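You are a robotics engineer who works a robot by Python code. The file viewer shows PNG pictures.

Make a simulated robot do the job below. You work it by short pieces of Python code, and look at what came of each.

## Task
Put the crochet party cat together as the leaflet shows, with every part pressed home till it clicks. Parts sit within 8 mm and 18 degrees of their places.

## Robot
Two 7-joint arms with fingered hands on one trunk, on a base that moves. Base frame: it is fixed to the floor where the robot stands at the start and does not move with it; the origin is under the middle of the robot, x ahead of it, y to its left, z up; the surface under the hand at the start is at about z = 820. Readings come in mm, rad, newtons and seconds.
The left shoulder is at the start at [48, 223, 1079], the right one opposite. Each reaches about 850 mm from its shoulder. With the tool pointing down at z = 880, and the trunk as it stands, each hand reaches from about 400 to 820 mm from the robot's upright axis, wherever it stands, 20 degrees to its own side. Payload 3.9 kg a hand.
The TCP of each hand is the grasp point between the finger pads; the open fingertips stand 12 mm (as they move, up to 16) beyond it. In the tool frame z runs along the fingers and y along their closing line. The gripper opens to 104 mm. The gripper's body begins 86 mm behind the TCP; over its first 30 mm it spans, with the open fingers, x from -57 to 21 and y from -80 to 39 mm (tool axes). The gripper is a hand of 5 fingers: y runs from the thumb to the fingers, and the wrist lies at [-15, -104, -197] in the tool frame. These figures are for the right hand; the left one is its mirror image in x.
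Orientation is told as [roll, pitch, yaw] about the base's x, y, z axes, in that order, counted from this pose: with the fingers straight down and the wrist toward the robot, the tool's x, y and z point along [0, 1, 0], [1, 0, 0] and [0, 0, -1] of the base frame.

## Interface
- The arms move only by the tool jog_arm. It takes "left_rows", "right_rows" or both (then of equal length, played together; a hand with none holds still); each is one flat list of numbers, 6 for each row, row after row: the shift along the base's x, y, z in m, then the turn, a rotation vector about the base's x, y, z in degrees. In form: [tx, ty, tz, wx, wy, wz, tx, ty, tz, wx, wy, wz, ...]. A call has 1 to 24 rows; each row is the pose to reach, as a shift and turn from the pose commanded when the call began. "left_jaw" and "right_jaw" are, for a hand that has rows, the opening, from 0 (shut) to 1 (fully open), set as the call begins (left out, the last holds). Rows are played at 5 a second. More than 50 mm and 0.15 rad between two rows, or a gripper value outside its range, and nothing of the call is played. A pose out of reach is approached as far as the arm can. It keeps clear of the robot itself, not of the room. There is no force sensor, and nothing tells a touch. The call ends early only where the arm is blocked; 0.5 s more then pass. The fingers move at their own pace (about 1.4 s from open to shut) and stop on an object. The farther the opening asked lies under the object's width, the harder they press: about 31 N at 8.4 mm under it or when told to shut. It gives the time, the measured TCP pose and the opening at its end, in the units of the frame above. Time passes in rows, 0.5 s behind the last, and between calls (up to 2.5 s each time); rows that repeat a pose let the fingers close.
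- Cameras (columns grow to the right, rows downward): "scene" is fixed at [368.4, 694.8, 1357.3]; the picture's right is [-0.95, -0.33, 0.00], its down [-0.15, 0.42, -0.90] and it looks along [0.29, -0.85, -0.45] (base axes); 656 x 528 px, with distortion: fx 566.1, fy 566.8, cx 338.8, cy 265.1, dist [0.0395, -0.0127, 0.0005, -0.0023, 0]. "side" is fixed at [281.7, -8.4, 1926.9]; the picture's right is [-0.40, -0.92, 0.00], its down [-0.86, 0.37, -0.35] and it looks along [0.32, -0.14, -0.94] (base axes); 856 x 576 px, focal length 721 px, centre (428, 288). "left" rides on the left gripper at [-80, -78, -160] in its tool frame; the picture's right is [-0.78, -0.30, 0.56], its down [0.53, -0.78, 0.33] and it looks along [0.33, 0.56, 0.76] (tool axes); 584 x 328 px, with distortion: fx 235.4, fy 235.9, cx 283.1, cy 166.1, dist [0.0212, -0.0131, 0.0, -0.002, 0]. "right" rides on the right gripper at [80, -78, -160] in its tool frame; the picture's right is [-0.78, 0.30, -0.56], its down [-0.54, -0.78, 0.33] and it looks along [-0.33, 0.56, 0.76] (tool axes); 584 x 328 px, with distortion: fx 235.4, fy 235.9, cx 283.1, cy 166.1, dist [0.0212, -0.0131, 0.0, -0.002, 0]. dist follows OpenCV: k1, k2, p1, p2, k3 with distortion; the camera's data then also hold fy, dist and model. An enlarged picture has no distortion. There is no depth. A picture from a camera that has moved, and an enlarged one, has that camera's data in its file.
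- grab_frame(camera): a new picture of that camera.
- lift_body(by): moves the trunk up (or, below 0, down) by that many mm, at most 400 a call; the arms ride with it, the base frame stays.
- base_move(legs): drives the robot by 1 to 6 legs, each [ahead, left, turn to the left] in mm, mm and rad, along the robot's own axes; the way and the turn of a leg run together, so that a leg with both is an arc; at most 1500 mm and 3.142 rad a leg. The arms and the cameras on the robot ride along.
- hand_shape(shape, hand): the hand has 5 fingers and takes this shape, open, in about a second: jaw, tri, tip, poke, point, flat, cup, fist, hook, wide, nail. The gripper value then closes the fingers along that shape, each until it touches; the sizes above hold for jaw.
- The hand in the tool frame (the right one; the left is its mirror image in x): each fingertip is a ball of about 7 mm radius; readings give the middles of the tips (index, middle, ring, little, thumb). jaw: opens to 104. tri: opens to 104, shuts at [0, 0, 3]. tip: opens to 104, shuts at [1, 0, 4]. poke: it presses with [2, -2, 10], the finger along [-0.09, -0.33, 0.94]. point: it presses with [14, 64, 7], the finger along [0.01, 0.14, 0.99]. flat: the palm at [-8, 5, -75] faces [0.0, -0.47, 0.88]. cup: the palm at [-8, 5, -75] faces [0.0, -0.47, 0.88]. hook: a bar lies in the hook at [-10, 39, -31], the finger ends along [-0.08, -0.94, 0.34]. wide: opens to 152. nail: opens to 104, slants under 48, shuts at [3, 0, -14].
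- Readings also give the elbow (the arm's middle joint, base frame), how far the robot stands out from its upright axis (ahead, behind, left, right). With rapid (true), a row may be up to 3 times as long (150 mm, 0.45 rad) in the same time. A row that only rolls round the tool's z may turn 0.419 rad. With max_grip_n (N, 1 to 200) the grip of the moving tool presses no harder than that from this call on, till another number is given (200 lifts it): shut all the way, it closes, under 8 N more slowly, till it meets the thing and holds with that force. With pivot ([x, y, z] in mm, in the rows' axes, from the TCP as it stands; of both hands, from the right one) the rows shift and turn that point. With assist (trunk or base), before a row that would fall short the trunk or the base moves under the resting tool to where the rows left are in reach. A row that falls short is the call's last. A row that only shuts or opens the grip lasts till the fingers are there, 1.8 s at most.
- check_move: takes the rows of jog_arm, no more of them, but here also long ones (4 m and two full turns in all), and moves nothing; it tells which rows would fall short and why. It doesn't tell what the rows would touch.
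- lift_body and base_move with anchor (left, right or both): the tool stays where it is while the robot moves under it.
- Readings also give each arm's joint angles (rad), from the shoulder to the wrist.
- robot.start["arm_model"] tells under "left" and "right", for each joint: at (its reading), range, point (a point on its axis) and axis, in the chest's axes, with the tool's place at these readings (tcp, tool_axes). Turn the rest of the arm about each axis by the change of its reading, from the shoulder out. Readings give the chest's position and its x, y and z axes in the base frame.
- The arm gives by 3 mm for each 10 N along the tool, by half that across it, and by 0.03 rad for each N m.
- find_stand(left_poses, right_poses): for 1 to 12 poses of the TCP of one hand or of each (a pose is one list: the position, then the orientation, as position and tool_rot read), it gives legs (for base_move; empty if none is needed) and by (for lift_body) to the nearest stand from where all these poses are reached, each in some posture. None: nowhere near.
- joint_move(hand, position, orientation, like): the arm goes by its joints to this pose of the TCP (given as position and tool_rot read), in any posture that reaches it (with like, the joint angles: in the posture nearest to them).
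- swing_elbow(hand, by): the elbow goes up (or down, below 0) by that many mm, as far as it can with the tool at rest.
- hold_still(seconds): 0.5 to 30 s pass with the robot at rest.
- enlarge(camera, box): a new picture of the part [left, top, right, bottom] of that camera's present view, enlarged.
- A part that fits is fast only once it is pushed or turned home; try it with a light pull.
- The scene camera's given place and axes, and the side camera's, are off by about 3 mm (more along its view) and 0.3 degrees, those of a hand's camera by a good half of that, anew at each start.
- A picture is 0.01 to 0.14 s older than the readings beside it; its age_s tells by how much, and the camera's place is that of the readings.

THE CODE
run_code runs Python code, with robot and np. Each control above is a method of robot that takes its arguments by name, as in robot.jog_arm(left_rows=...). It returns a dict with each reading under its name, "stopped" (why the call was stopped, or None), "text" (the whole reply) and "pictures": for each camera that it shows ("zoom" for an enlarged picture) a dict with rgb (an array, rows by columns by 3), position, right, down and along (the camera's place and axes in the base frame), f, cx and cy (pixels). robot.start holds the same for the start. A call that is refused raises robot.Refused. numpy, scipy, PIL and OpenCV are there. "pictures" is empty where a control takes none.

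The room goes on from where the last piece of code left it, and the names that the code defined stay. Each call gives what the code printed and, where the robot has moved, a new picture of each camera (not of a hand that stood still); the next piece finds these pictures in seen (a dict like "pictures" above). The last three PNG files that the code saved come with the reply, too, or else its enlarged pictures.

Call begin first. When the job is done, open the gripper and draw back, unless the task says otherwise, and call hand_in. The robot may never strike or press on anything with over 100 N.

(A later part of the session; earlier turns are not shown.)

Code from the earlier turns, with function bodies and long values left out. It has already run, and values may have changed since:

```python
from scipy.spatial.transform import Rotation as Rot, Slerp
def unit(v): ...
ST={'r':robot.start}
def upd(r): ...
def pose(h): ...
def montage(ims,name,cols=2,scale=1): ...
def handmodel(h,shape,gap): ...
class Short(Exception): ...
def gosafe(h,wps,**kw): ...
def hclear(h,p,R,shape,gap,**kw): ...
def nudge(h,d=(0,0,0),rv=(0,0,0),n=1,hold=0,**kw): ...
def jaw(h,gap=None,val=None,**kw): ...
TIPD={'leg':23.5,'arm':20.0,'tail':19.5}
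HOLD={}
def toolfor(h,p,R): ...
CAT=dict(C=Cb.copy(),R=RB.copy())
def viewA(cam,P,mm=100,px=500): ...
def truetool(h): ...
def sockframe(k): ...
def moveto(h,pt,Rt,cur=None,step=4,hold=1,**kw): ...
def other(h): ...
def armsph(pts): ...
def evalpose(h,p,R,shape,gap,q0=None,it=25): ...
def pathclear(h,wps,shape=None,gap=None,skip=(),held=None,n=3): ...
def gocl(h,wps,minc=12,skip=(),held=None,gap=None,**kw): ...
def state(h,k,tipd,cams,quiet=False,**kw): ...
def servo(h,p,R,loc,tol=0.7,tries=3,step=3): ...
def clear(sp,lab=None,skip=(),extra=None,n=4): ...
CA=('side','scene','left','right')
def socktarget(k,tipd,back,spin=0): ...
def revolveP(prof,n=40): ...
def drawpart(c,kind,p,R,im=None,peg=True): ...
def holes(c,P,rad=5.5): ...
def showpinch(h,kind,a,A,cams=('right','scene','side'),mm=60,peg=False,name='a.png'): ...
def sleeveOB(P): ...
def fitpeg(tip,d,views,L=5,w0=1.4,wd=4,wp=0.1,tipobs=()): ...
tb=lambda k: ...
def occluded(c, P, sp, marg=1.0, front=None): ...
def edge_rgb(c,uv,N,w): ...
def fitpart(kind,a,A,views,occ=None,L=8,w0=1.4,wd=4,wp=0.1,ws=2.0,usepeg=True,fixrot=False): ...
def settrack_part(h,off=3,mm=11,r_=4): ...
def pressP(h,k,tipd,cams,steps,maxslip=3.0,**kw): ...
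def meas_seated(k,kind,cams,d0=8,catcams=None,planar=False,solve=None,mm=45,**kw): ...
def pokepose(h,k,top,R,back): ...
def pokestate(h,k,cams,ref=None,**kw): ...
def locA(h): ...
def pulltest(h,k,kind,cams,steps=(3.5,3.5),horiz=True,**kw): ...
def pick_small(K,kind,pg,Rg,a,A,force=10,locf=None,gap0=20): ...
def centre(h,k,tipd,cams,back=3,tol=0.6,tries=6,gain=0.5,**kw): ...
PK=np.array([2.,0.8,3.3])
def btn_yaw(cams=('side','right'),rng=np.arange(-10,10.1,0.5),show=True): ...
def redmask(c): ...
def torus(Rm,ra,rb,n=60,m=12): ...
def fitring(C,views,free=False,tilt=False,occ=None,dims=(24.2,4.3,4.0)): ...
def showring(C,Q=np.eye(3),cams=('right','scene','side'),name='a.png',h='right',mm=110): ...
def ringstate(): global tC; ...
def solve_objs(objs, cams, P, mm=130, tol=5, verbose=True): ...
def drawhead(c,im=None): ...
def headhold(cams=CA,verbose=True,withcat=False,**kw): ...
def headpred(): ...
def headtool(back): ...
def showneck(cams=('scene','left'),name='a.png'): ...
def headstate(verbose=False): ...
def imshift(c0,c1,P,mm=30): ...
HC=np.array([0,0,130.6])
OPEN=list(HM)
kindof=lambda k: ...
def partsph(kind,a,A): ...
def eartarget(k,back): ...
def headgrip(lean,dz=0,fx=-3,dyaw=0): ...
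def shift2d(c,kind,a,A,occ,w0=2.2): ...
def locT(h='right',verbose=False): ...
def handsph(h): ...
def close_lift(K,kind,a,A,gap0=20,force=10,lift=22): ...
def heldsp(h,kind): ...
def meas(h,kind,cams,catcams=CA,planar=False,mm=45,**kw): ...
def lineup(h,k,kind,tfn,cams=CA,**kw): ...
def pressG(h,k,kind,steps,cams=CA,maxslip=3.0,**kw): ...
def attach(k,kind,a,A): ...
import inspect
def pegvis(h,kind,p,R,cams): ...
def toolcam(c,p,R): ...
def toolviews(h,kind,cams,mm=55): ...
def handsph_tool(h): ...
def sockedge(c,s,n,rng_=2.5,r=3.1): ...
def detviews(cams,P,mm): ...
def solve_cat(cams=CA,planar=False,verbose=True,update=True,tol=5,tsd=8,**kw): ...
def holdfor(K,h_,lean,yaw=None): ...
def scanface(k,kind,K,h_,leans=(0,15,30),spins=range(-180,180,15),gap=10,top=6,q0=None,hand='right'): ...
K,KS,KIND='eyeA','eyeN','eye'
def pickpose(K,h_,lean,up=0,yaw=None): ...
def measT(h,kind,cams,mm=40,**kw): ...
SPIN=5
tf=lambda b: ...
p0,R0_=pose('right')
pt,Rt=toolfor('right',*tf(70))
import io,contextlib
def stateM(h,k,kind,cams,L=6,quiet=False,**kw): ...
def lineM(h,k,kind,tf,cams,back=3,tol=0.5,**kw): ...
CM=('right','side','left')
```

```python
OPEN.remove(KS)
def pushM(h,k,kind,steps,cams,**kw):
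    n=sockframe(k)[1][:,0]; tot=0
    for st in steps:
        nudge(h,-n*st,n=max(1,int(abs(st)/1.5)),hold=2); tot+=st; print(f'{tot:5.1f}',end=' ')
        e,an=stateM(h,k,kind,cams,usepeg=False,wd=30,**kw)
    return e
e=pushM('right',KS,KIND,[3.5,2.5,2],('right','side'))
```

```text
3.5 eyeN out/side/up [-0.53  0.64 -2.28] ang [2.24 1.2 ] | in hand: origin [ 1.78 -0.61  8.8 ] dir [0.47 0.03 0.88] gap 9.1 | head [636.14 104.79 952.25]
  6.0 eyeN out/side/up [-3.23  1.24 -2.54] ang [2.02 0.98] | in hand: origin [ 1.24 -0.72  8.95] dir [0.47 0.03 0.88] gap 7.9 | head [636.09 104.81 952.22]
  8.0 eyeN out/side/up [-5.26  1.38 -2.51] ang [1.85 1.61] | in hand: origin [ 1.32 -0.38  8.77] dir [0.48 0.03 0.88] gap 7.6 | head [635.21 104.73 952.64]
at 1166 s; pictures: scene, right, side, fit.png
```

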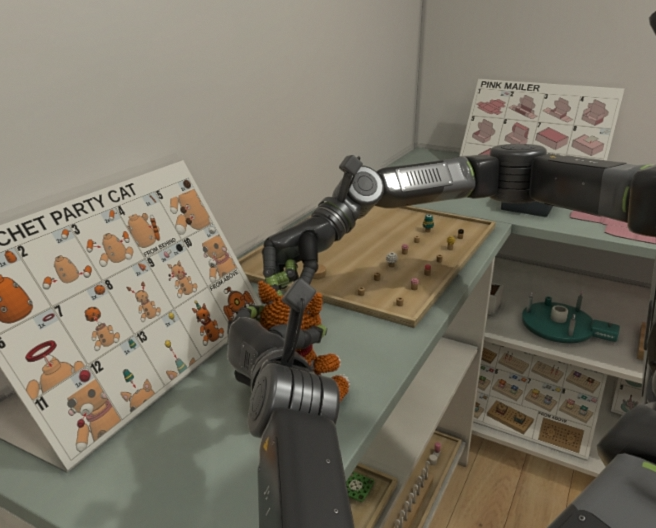

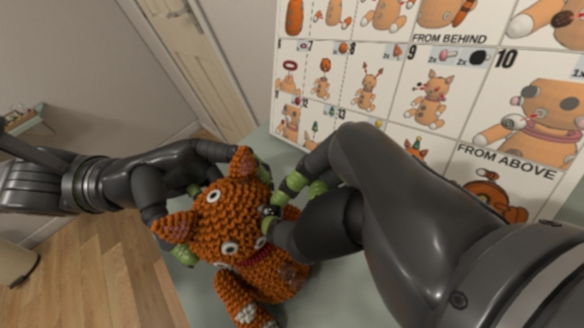

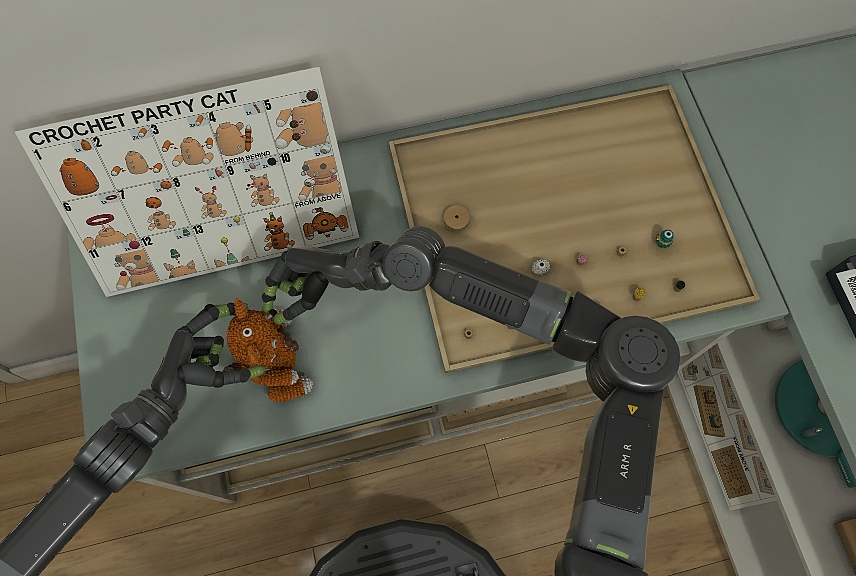

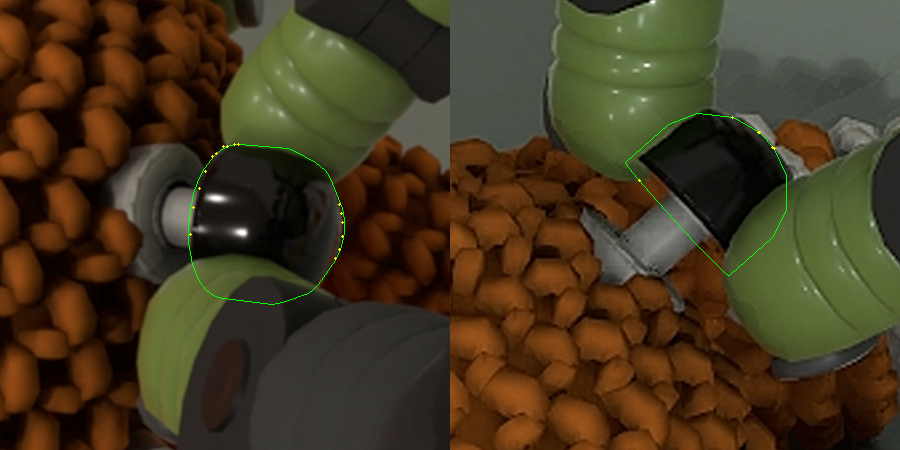

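```python
def looks(k,cams,mm=40,out=5,px=450):
    s,Qs=sockframe(k); return [viewA(c,s+Qs[:,0]*out,mm,px)['rgb'] for c in cams]
n=sockframe(KS)[1][:,0]; ims=[]
for st in [2.5,2,2]:
    nudge('right',-n*st,n=2,hold=2); solve_cat(CA,verbose=False); ims+=looks(KS,('right','side')); print(CAT['C']+CAT['R']@HC,ST['r']['right_finger_gap'])
montage(ims,'v.png',2)
```

```text
[635.56 105.31 952.07] 7.6
[635.58 105.57 952.05] 7.6
[635.71 106.28 951.56] 8.7
at 1168 s; pictures: scene, right, side, v.png
```

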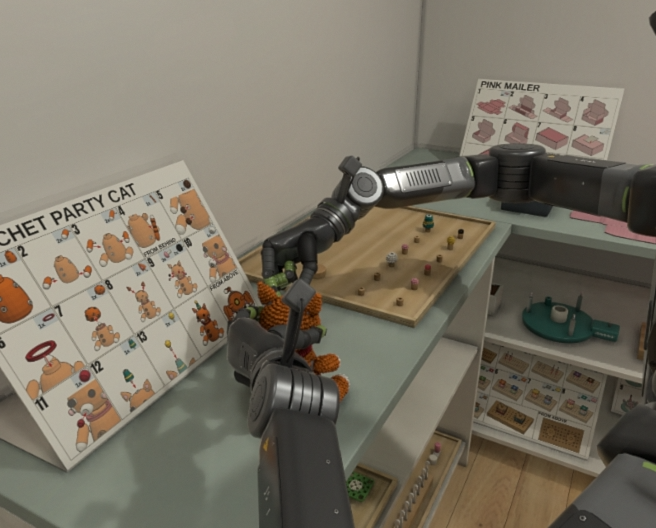

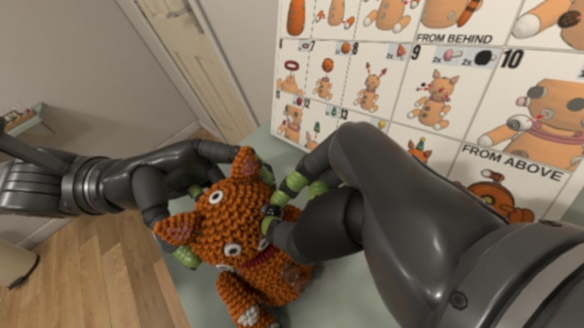

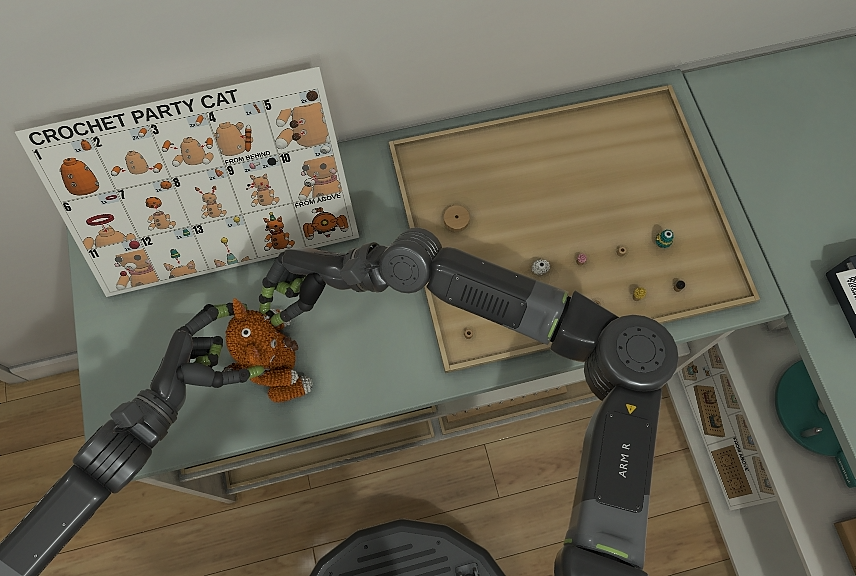

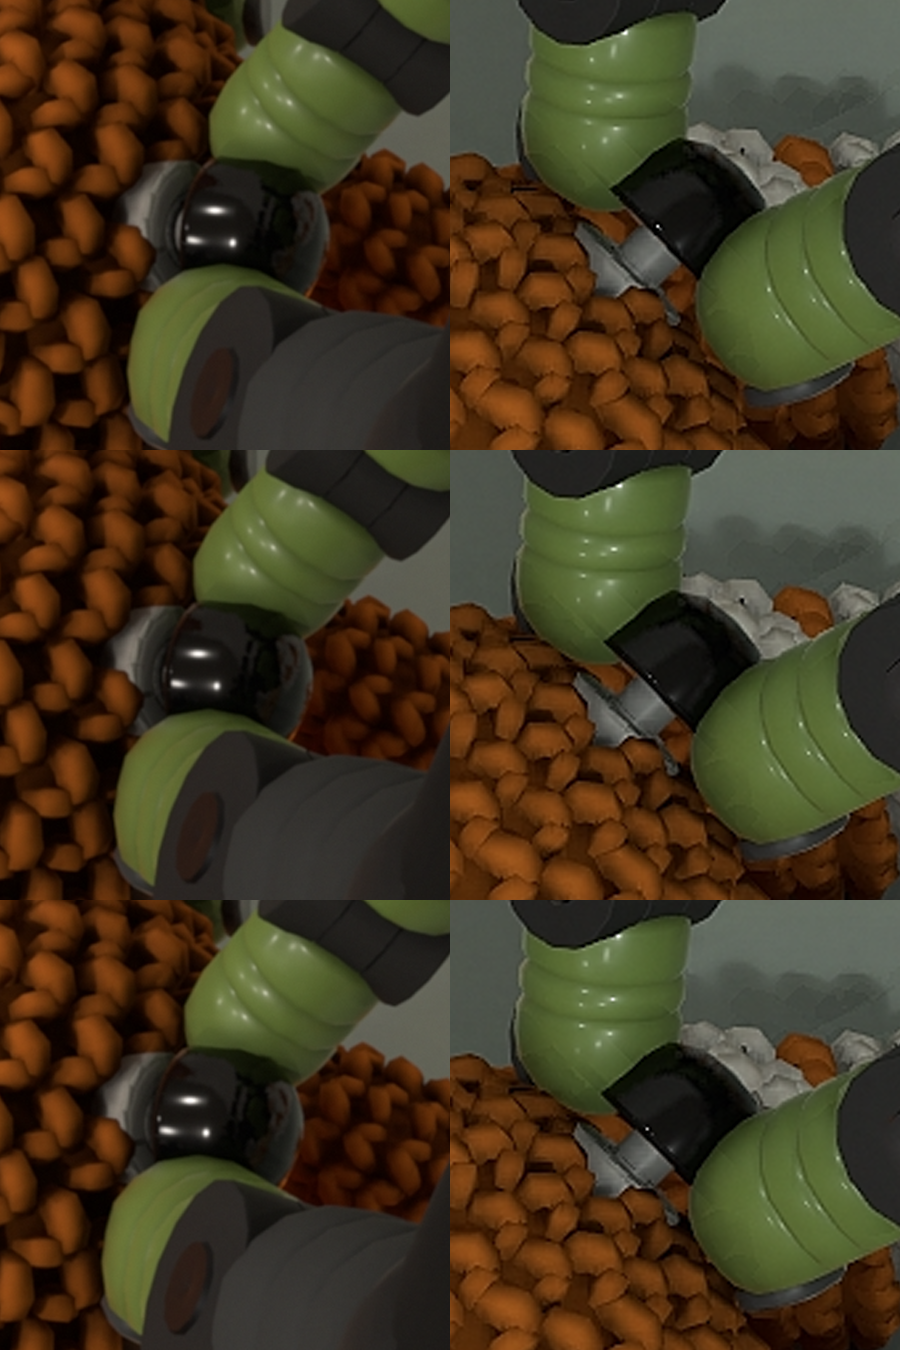

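```python
nudge('right',n*2,n=2,hold=1)
jaw('right',gap=15,max_grip_n=10); jaw('right',gap=24)
nudge('right',n*10,n=4); nudge('right',n*30,n=3,hold=1)
solve_cat(CA); montage(looks(KS,('right','side')),'v.png',2)
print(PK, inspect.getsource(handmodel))
```

```text
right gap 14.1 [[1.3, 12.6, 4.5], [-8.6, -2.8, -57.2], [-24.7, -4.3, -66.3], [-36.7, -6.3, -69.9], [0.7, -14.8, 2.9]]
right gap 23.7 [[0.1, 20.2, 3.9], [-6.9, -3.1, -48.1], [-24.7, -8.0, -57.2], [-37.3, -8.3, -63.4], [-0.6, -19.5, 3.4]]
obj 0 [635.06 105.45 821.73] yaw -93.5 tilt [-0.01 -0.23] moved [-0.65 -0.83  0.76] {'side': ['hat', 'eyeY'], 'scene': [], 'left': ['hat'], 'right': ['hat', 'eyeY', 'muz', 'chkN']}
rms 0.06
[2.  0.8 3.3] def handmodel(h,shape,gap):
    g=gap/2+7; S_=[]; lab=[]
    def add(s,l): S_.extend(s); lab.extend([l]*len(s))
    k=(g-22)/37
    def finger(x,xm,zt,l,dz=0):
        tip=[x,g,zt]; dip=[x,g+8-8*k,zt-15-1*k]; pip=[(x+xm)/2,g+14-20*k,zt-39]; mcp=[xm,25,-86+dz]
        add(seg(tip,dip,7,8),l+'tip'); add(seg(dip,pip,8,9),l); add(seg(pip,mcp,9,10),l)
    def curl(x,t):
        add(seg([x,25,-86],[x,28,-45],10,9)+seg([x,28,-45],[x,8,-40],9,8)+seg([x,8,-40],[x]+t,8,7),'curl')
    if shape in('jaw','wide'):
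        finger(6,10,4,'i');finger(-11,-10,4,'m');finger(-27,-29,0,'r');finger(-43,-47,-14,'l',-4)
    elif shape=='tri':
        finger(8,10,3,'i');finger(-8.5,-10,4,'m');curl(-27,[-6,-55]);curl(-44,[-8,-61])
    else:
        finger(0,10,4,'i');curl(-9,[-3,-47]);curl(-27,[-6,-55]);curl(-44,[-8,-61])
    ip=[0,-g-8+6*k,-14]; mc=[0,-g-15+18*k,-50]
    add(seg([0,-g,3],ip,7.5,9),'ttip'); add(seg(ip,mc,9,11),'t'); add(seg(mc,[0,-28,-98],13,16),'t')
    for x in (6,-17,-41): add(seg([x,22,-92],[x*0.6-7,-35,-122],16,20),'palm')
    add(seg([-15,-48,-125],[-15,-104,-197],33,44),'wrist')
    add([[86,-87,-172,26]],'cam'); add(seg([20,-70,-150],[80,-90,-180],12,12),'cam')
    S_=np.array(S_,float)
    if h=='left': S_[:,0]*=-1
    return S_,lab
at 1174 s; pictures: scene, right, side, v.png
```

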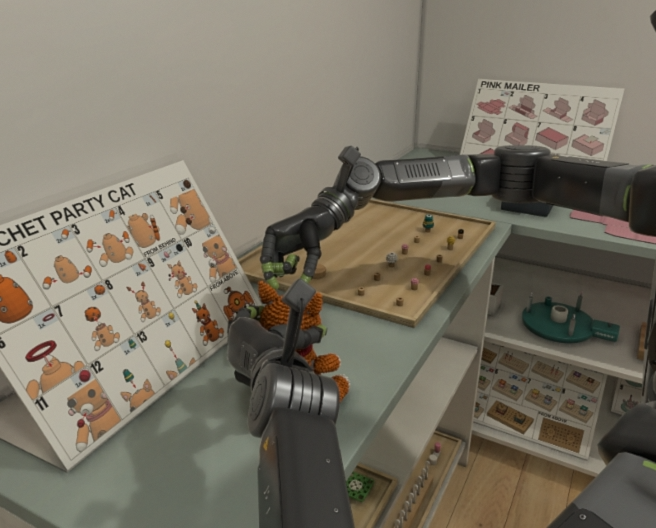

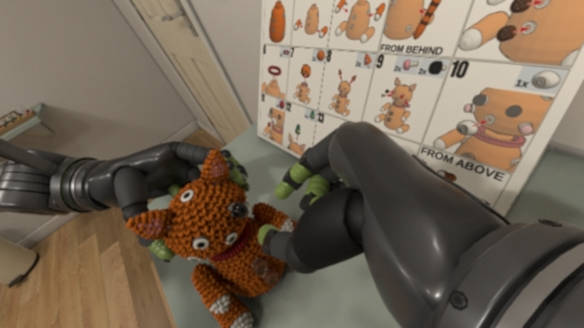

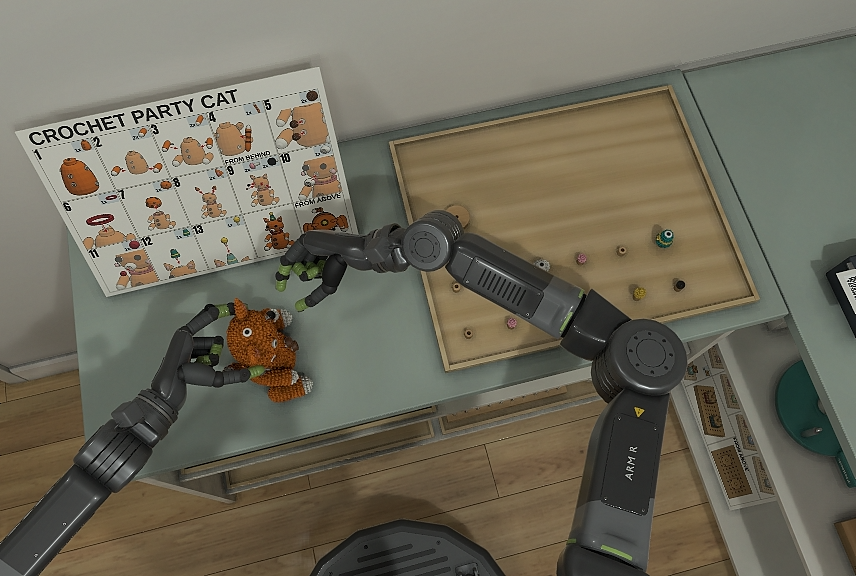

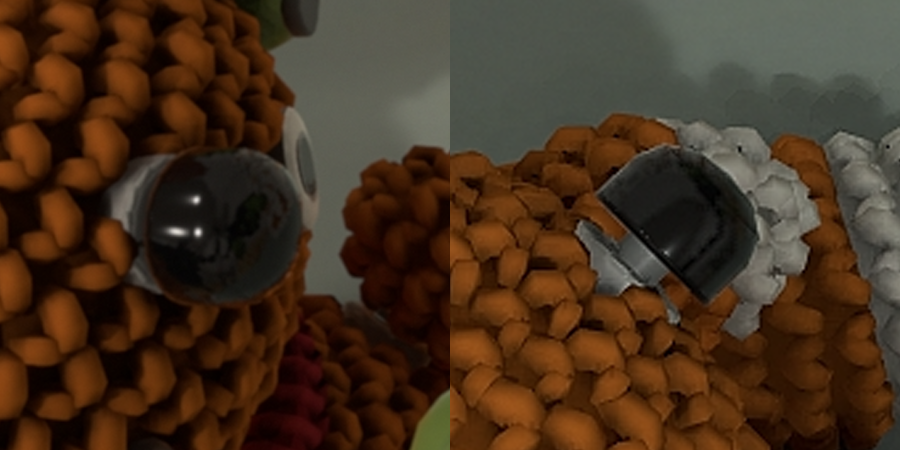

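```python
FD=unit(np.array([-0.09,-0.33,0.94]))
def pokeR(k,spin=0,lean=10,h='right'):
    a,A=socktarget(k,9.3,0,spin)
    f=unit(Rot.from_rotvec([0,np.radians(lean),0]).apply(FD)); zc=unit(np.array([0,1.,0])-f[1]*f); Q=np.c_[np.cross(f,zc),f,zc]
    return A@Q.T
def topoke():
    upd(robot.hand_shape(shape='point',hand='right')); upd(robot.hand_shape(shape='poke',hand='right')); upd(robot.hold_still(seconds=0.7))
    print(ST['r']['right_fingertips'])
for sp in (-30,0,30):
    for ln in (0,15):
        R=pokeR(KS,sp,ln); p,R=pokepose('right',KS,9,R,0); q,e,m,pts=evalpose('right',p,R,'tip',0,q0=ST['r']['right_joint angles'])
        print(sp,ln,round(e,2),round(m,2),q.round(1),R[:,2].round(2),hclear('right',p+n*15,R,'tip',0,n=2),clear(armsph(pts),n=1))
```

```text
-30 0 0.03 0.78 [ 1.7  0.7 -1.7  1.7  1.8 -0.3  1.6] [-0.03  0.98 -0.21] [(23.0, 'body', 'ttip'), (93.7, 'table', 'curl')] [(160.2, 'rim', '')]
-30 15 0.02 0.88 [ 1.7  0.6 -1.6  1.6  1.8 -0.7  1.4] [-0.16  0.89 -0.42] [(23.5, 'body', 'ttip'), (107.8, 'table', 'curl')] [(186.3, 'body', '')]
0 0 0.02 0.85 [ 0.9  0.6 -0.9  1.7  1.9 -0.4  0.6] [-0.03  1.   -0.03] [(22.7, 'body', 'ttip'), (76.0, 'rim', 'wrist')] [(58.7, 'rim', '')]
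0 15 0.02 0.79 [ 1.4  0.7 -1.5  1.7  1.8 -0.2  0.9] [-0.04  0.96 -0.29] [(23.2, 'body', 'ttip'), (105.3, 'table', 'curl')] [(125.8, 'rim', '')]
30 0 0.01 0.47 [ 0.6  0.1 -0.3  1.3  2.1 -0.9 -0.3] [-0.12  0.99  0.12] [(-2.7, 'rim', 'wrist'), (6.8, 'tray', 'wrist')] [(-24.2, 'rim', '')]
30 15 0.02 0.71 [ 0.7  0.3 -0.5  1.6  2.  -0.6 -0.2] [ 0.    0.99 -0.11] [(22.9, 'body', 'ttip'), (43.5, 'rim', 'wrist')] [(13.8, 'rim', '')]
at 1174 s; pictures: none, as the robot has not moved
```

```python
topoke()
RP=pokeR(KS,-15,10); TOP=9+3
solve_cat(CA,verbose=False)
gosafe('right',[pokepose('right',KS,TOP,RP,18)])
solve_cat(CA,verbose=False); moveto('right',*pokepose('right',KS,TOP,RP,5),hold=2)
e,po=pokestate('right',KS,CA)
montage(looks(KS,('right','side'),mm=60,out=12),'v.png',2)
```

```text
[[4.8, -10.5, -2.3], [-9.2, -4.4, -46.5], [-24.8, -6.8, -54.3], [-37.1, -7.7, -62.3], [16.4, 9.3, -39.4]]
right at [667.5  34.4 965. ] err [-1.89  1.65  0.69] [ 0.05 -0.46 -0.46] gap 0.0 q [ 1.71  0.72 -1.78  1.68  2.21 -0.26  0.91]
ball [ 17.69 -10.78   4.97] cat [610.51 207.51 821.17] yaw -93.9 tilt [-0.13 -0.38] other gave None tip [3.7, -9.1, -0.9]
at 1181 s; pictures: scene, right, side, v.png
```

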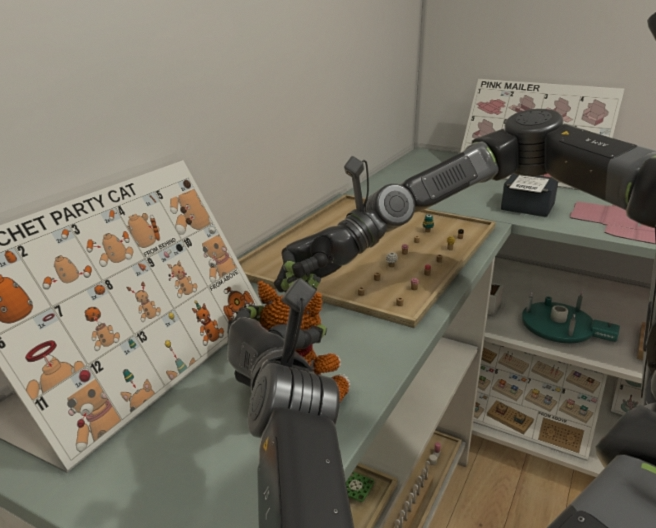

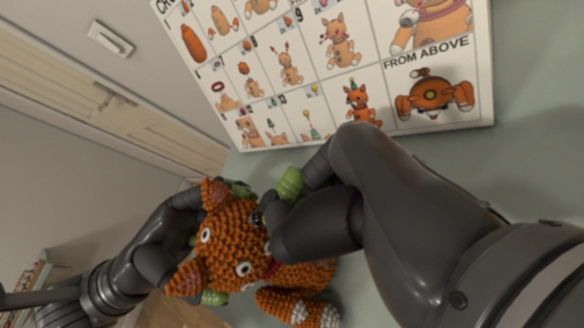

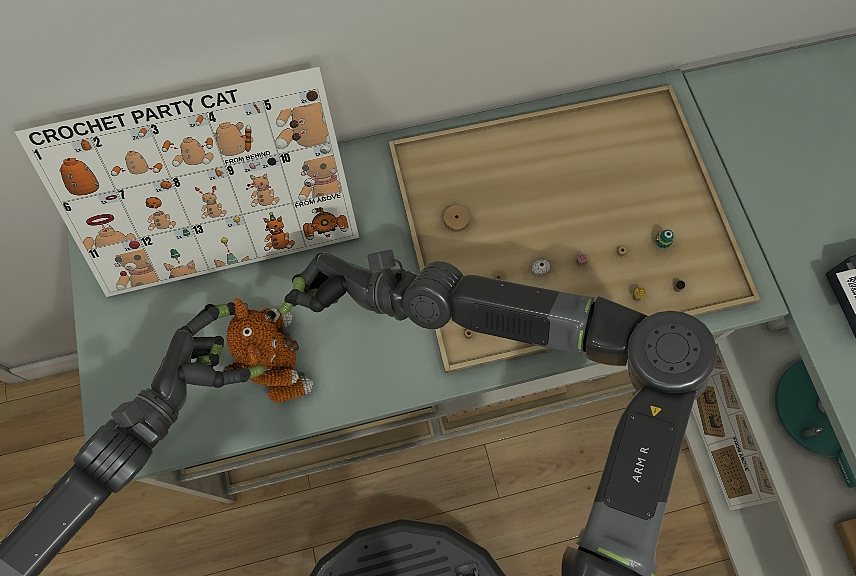

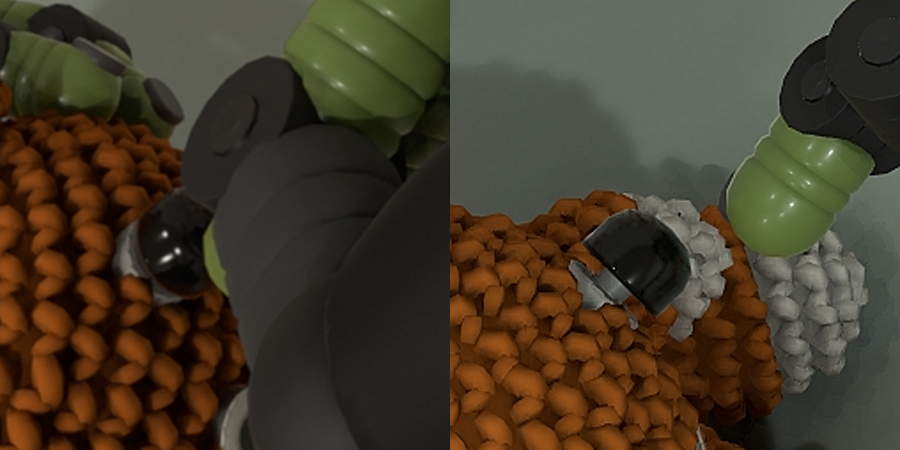

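```python
nudge('right',n*20,n=3,hold=1)
upd(robot.hand_shape(shape='point',hand='right')); print(ST['r']['right_fingertips']); upd(robot.hold_still(seconds=1.0)); print(ST['r']['right_fingertips'])
upd(robot.hand_shape(shape='poke',hand='right')); print(ST['r']['right_fingertips']); upd(robot.hold_still(seconds=1.0)); print(ST['r']['right_fingertips'])
```

```text
[[14.5, 66.6, -1.3], [-10.3, -8.4, -52.5], [-24.8, -11.0, -57.0], [-38.0, -10.8, -61.6], [19.3, 33.2, -26.1]]
[[13.7, 62.9, -1.0], [-9.9, -7.1, -57.3], [-25.3, -9.8, -63.3], [-36.9, -9.8, -65.9], [18.1, 31.1, -26.8]]
[[2.1, 4.4, 3.7], [-9.6, -4.0, -44.0], [-24.9, -6.7, -49.8], [-37.7, -7.9, -54.7], [12.2, 0.6, -38.0]]
[[3.3, 0.0, 3.0], [-8.8, -4.4, -47.0], [-24.8, -6.5, -54.7], [-36.6, -8.6, -61.2], [6.2, -3.0, -40.6]]
at 1188 s; pictures: scene, right, side
```

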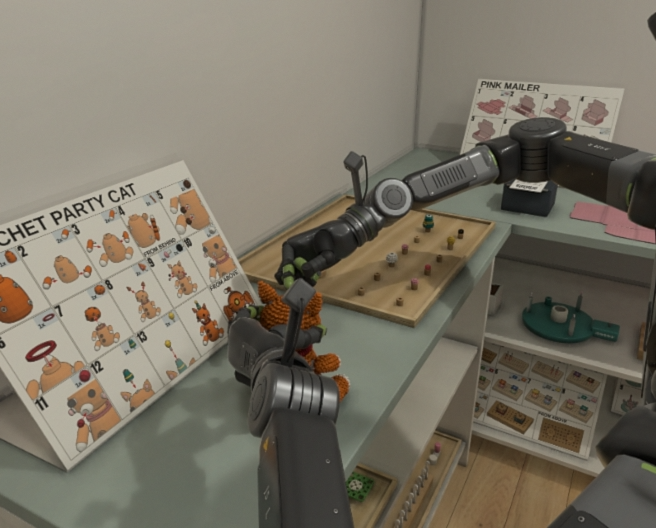

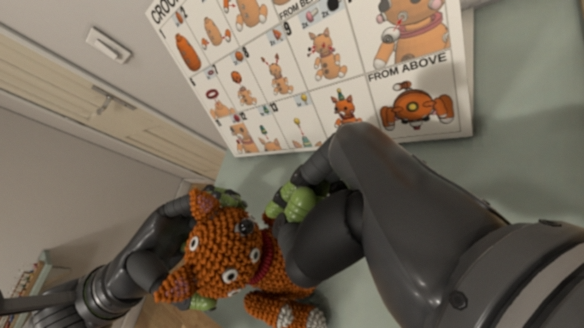

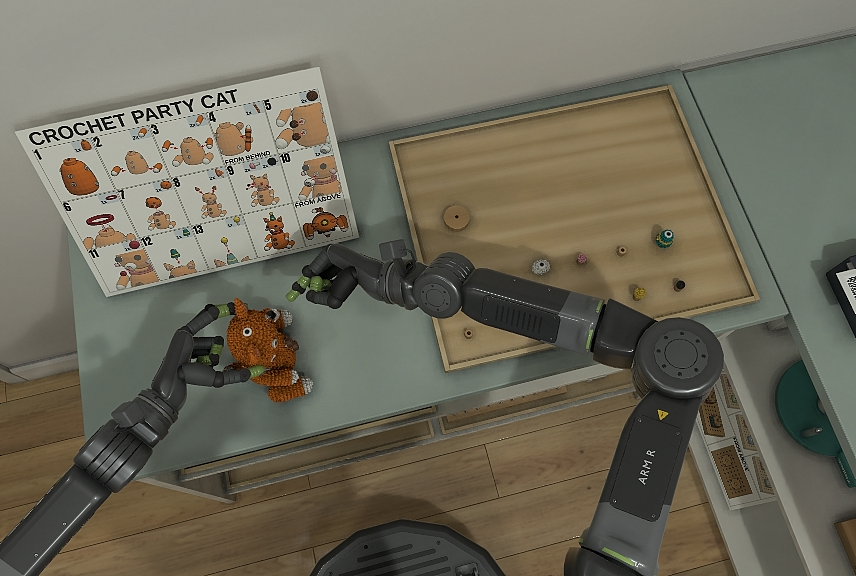

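```python
def topoke():
    p,R=pose('right'); pts=np.array([[14,64,0,9],[12,50,-35,11],[19,33,-26,9],[8,35,4,9]],float)
    c=clear(np.c_[pts[:,:3]@R.T+p,pts[:,3]],extra={'other':other('right')},n=1); print('point clear',c)
    if c[0][0]<8: raise Short('no room to point')
    for i in range(2):
        upd(robot.hand_shape(shape='point',hand='right')); upd(robot.hold_still(seconds=1.0)); upd(robot.hand_shape(shape='poke',hand='right')); upd(robot.hold_still(seconds=1.0))
        f=np.array(ST['r']['right_fingertips'][0]); print(f)
        if np.linalg.norm(f-PK)<3.5: return
    raise Short('tangled')
def pokealign(k,top,R,cams=CA):
    solve_cat(cams,verbose=False); moveto('right',*pokepose('right',k,top,R,6),hold=2); e,po=pokestate('right',k,cams)
    for j in range(3):
        nudge('right',sockframe(k)[1]@((np.array([top+3,0,0])-e)*[1,0.6,0.6]),n=2,hold=2); e,po=pokestate('right',k,cams)
        if np.linalg.norm(e[1:])<1.0: break
    return e,po
e,po=pokealign(KS,TOP,RP)
montage(looks(KS,('right','side'),mm=60,out=12),'v.png',2)
```

```text
ball [18.84  1.37  2.85] cat [610.49 207.35 821.43] yaw -93.9 tilt [-0.12 -0.34] other gave None tip [3.7, 1.0, 3.1]
ball [14.2   0.59  1.21] cat [610.67 207.42 820.99] yaw -93.8 tilt [-0.15 -0.31] other gave None tip [3.7, 1.0, 3.1]
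ball [15.36 -0.25  1.1 ] cat [610.38 207.21 821.71] yaw -93.8 tilt [-0.13 -0.28] other gave None tip [3.7, 1.0, 3.1]
ball [14.43  0.01  0.55] cat [610.39 207.13 821.93] yaw -93.9 tilt [-0.16 -0.25] other gave None tip [3.7, 1.0, 3.1]
at 1192 s; pictures: scene, right, side, v.png
```

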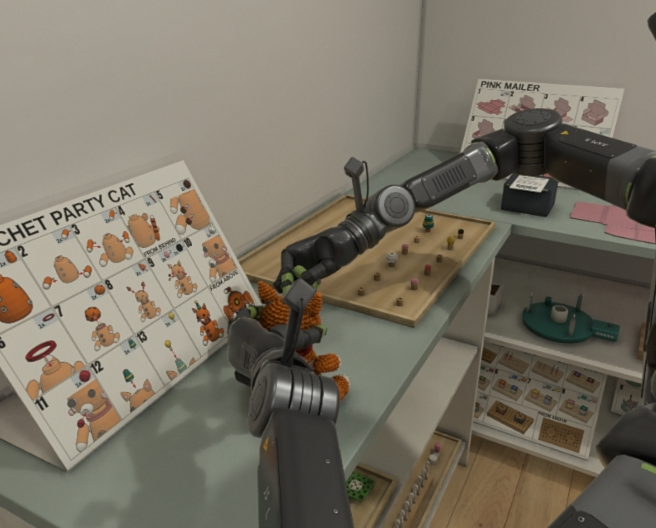

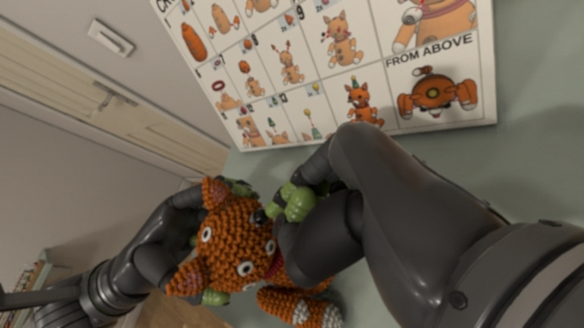

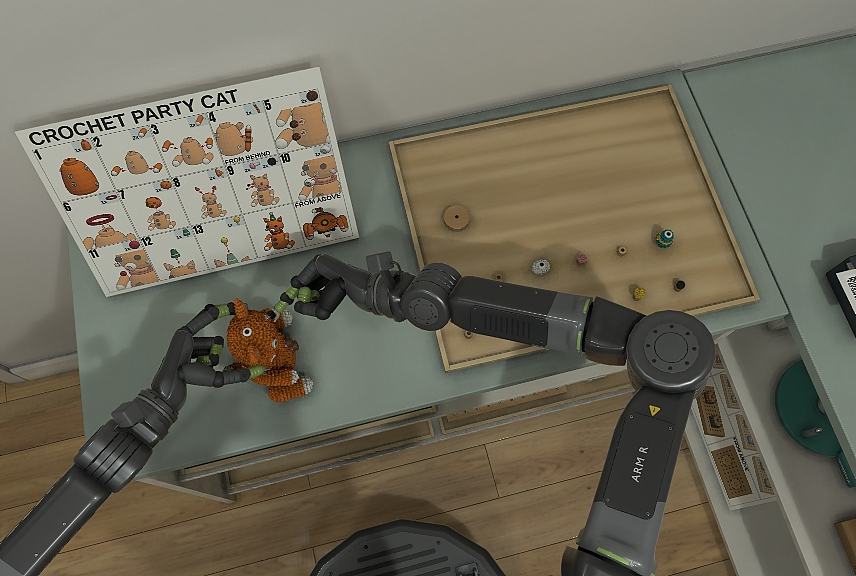

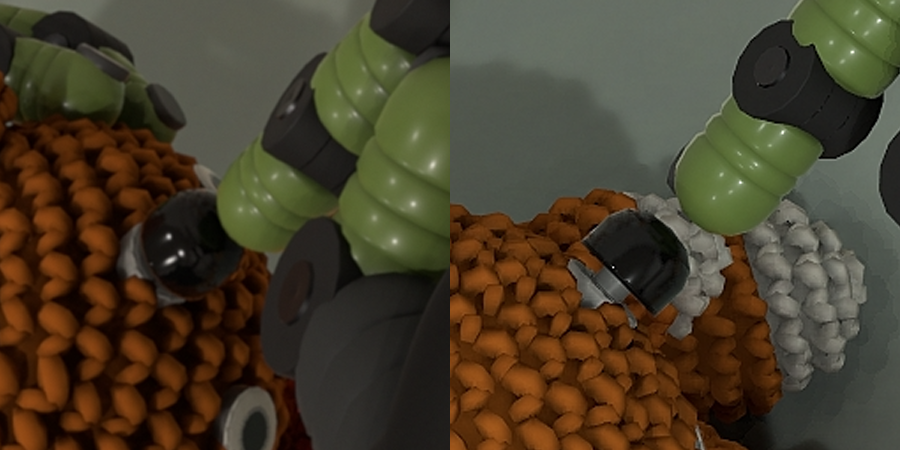

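```python
def pokepush(k,steps,po,cams=CA,lc=('right','side'),maxlat=3.0):
    n=sockframe(k)[1][:,0]; tot=0; ims=[]
    for st in steps:
        nudge('right',-n*st,n=max(1,int(abs(st)/1.5)),hold=2); tot+=st; print(f'{tot:5.1f}',end=' ')
        e,_=pokestate('right',k,cams,ref=po); ims+=looks(k,lc,mm=45,out=7,px=330)
        if np.linalg.norm(e[1:])>maxlat: print('sliding'); break
    montage(ims,'v.png',4); return tot
tot=pokepush(KS,[4,3,2.5,2.5,2,2],po)
```

```text
4.0 ball [10.73 -0.01 -0.87] cat [610.69 207.23 821.27] yaw -93.9 tilt [-0.17 -0.26] other gave [-0.39  0.22 -0.38] tip [3.2, 0.4, 3.1]
  7.0 ball [ 8.42 -0.67 -2.76] cat [610.64 207.28 821.33] yaw -93.9 tilt [-0.23 -0.17] other gave [-0.55  0.2  -0.29] tip [1.6, 0.8, 2.9]
  9.5 ball [ 8.25 -0.84 -2.24] cat [610.49 207.59 821.36] yaw -93.8 tilt [-0.19 -0.  ] other gave [-0.94  0.45 -0.23] tip [1.6, 0.8, 2.9]
 12.0 ball [ 8.13 -0.46 -2.51] cat [610.55 207.8  821.69] yaw -93.6 tilt [-0.28  0.17] other gave [-2.32  0.52  0.98] tip [1.6, 0.8, 2.9]
 14.0 ball [ 8.41 -0.68 -2.41] cat [609.79 208.16 822.06] yaw -93.3 tilt [-0.43  0.25] other gave [-2.54  0.59  1.47] tip [1.6, 0.8, 2.9]
 16.0 ball [ 8.27 -0.6  -2.52] cat [609.47 208.36 822.35] yaw -93.2 tilt [-0.52  0.35] other gave [-2.75  0.4   1.76] tip [1.6, 0.8, 2.9]
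at 1197 s; pictures: scene, right, side, v.png
```

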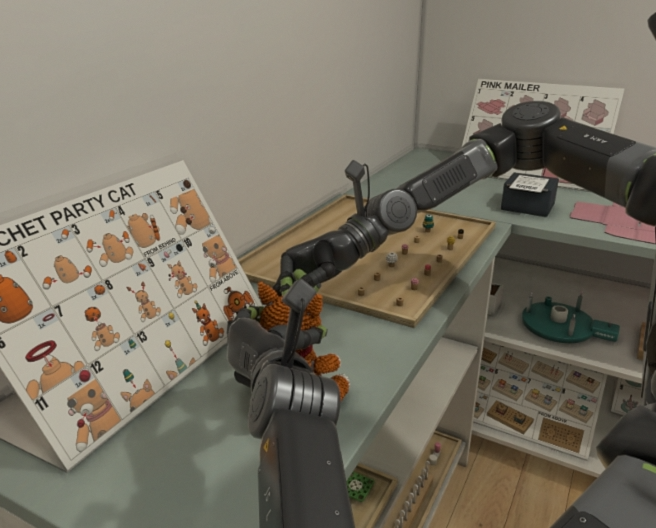

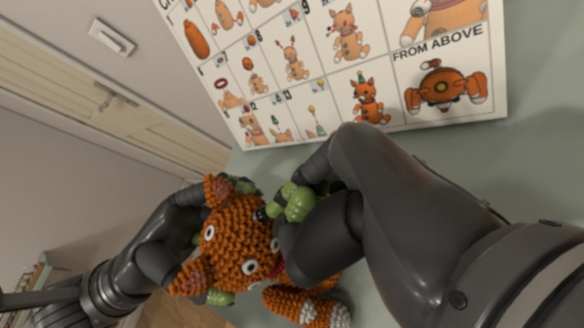

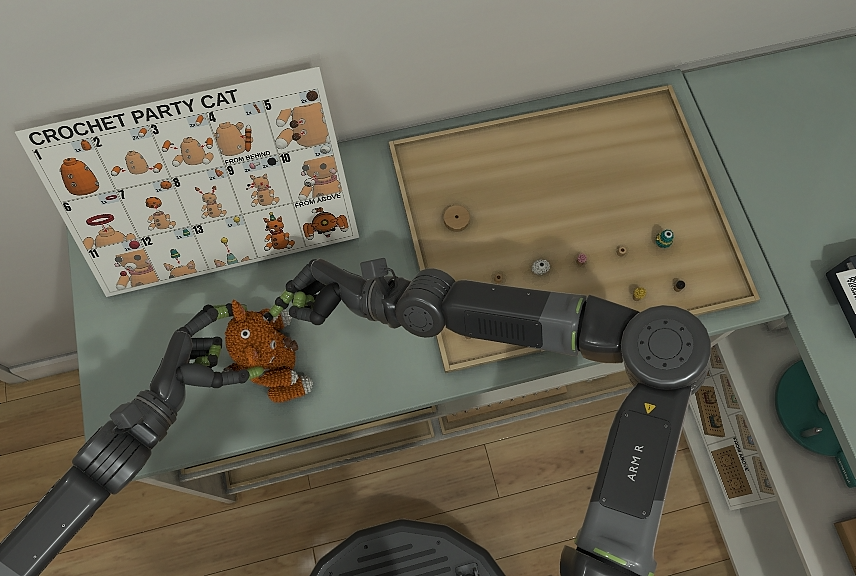

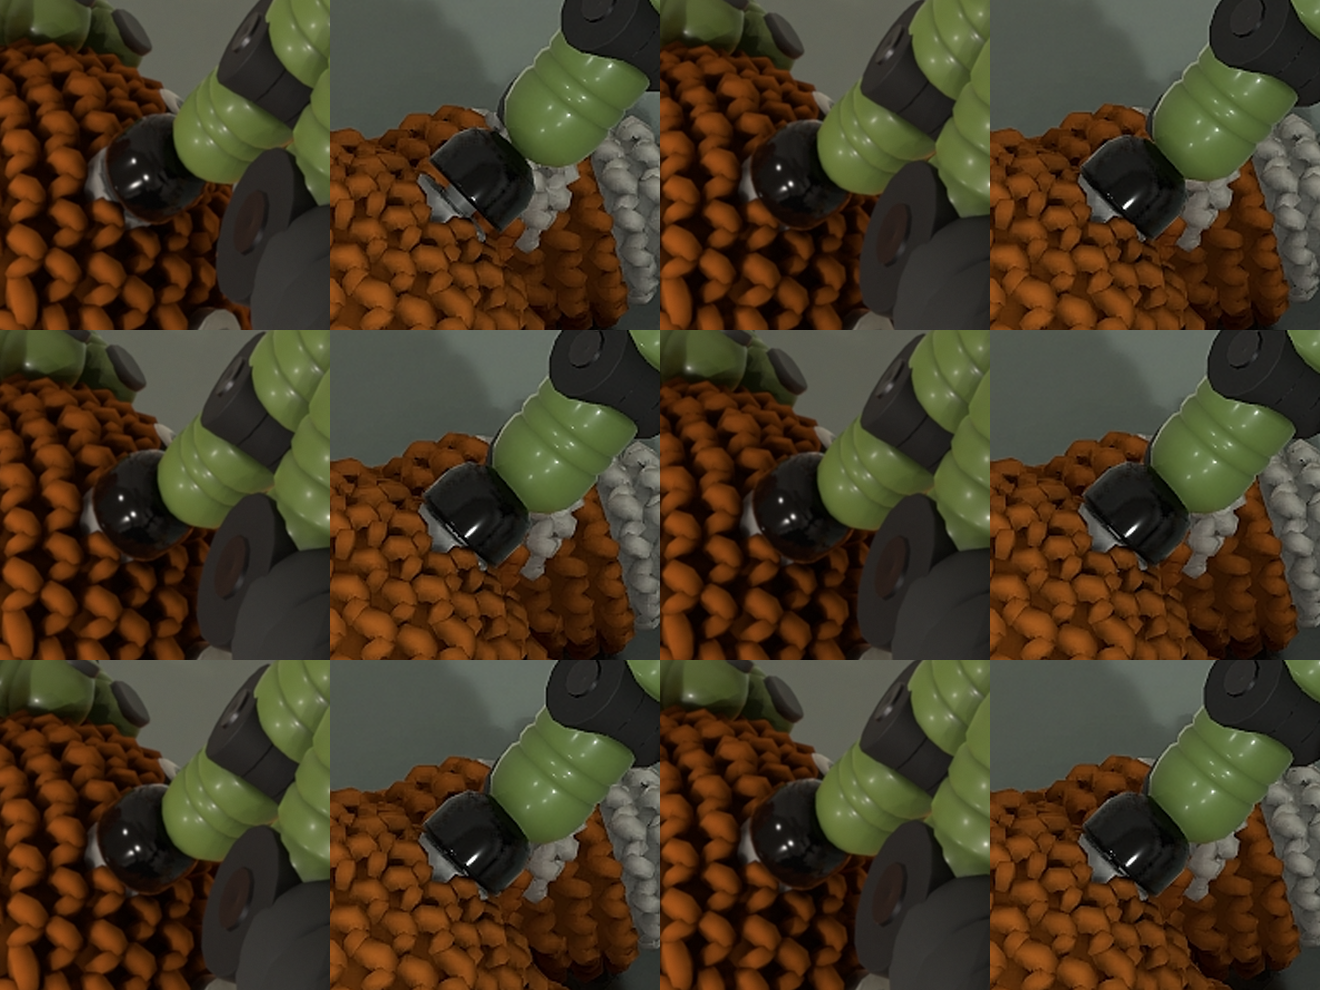

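```python
pokepush(KS,[2],po,maxlat=4)
n=sockframe(KS)[1][:,0]
nudge('right',n*14,n=5); nudge('right',n*28,n=3,hold=1)
def totip(gap=30):
    p,R=pose('right'); c=hclear('right',p,R,'tip',104,extra={'other':other('right')},n=1); print('open clear',c)
    if c[0][0]<6: raise Short('no room to open')
    upd(robot.hand_shape(shape='tip',hand='right')); jaw('right',gap=gap,max_grip_n=10)
solve_cat(CA)
totip(26)
```

```text
2.0 ball [ 8.43 -0.19 -2.56] cat [609.24 208.62 822.55] yaw -92.9 tilt [-0.65  0.59] other gave [-2.98  0.72  1.83] tip [1.6, 0.8, 2.9]
obj 0 [635.69 106.7  821.09] yaw -92.8 tilt [ 0.16 -0.56] moved [ 2.15 -1.61 -1.45] {'side': ['hat', 'eyeY'], 'scene': [], 'left': ['hat'], 'right': ['hat', 'muz', 'chkN']}
rms 0.07
open clear [(40.9, 'body', 'ttip')]
right gap 23.1 [[0.1, 19.8, 5.3], [-8.8, -4.4, -47.0], [-24.8, -6.5, -54.7], [-35.9, -8.2, -62.0], [-0.2, -21.3, 3.1]]
at 1204 s; pictures: scene, right, side, v.png
```

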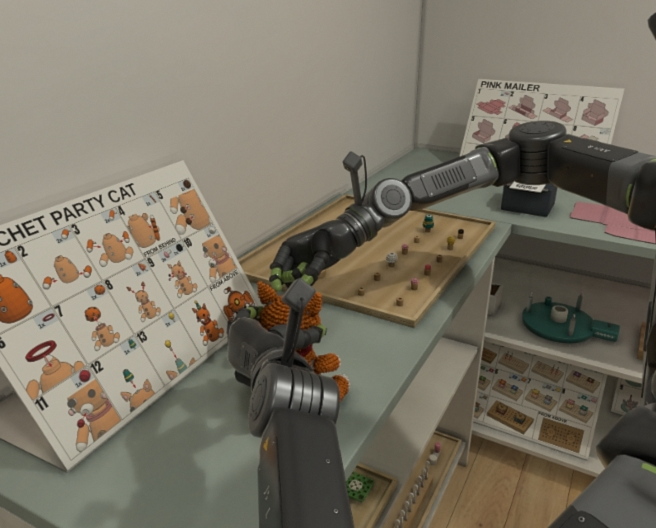

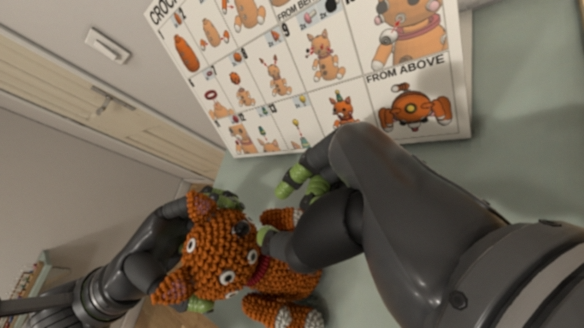

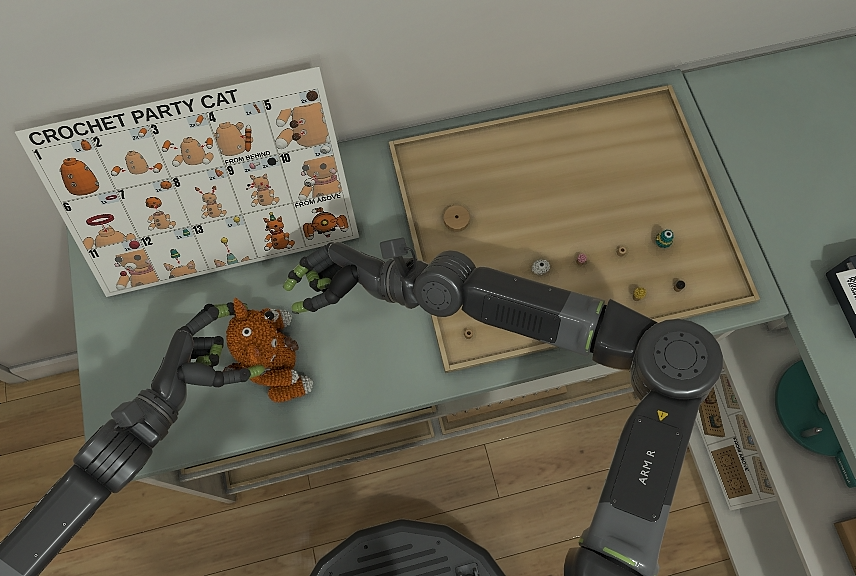

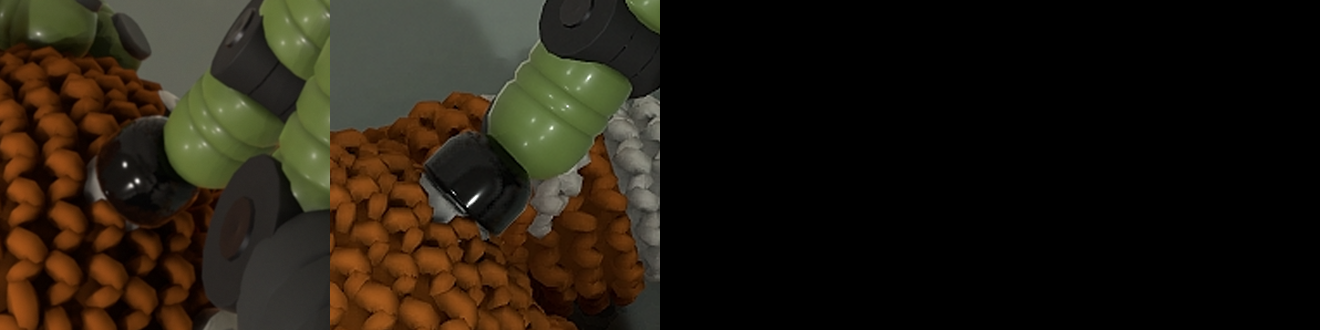

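```python
def regrip_pull(k,K,hg,lean,spin,gap=24,lc=('right','side'),steps=(2.5,2,2),force=8):
    HOLD['right']=holdfor(K,hg,lean); tf=lambda b:toolfor('right',*socktarget(k,9.3,-9.2+b,spin))
    solve_cat(CA,verbose=False); gosafe('right',[tf(22)],quiet=True)
    def loc(h): solve_cat(CA,verbose=False); return truetool(h)
    loc('right'); servo('right',*tf(9),loc,tol=1.0,tries=2); servo('right',*tf(0),loc,tol=1.2,tries=1)
    ims=looks(k,lc,mm=45,out=7,px=330)
    jaw('right',gap=8,max_grip_n=5); jaw('right',val=0,max_grip_n=force)
    loc('right'); h0=CAT['C']+CAT['R']@HC; p0=truetool('right')[0]; n=sockframe(k)[1][:,0]; ims+=looks(k,lc,mm=45,out=7,px=330)
    for st in steps:
        nudge('right',n*st,n=2,hold=2); p,R=loc('right'); ims+=looks(k,lc,mm=45,out=7,px=330)
        print('hand',round((p-p0)@n,1),'head',round((CAT['C']+CAT['R']@HC-h0)@n,1),'gap',ST['r']['right_finger_gap'])
    montage(ims,'v.png',4); return n
n=regrip_pull(KS,K,5.5,20,5)
```

```text
servo right err(tool) [ 0.42 -0.02  0.39]
servo right err(tool) [-0.02 -0.03  0.11]
right gap 8.8 [[1.8, 11.0, 3.4], [-8.8, -4.5, -51.6], [-25.1, -6.3, -59.7], [-35.3, -7.1, -66.0], [-0.2, -13.2, 2.2]]
right gap 9.4 [[1.4, 9.9, 3.4], [-8.2, -3.1, -57.4], [-25.4, -5.2, -63.9], [-37.4, -5.7, -70.4], [-0.3, -11.9, 4.0]]
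hand 2.0 head 0.8 gap 9.4
hand 3.6 head 0.7 gap 8.7
hand 6.1 head 0.1 gap 6.3
at 1214 s; pictures: scene, right, side, v.png
```

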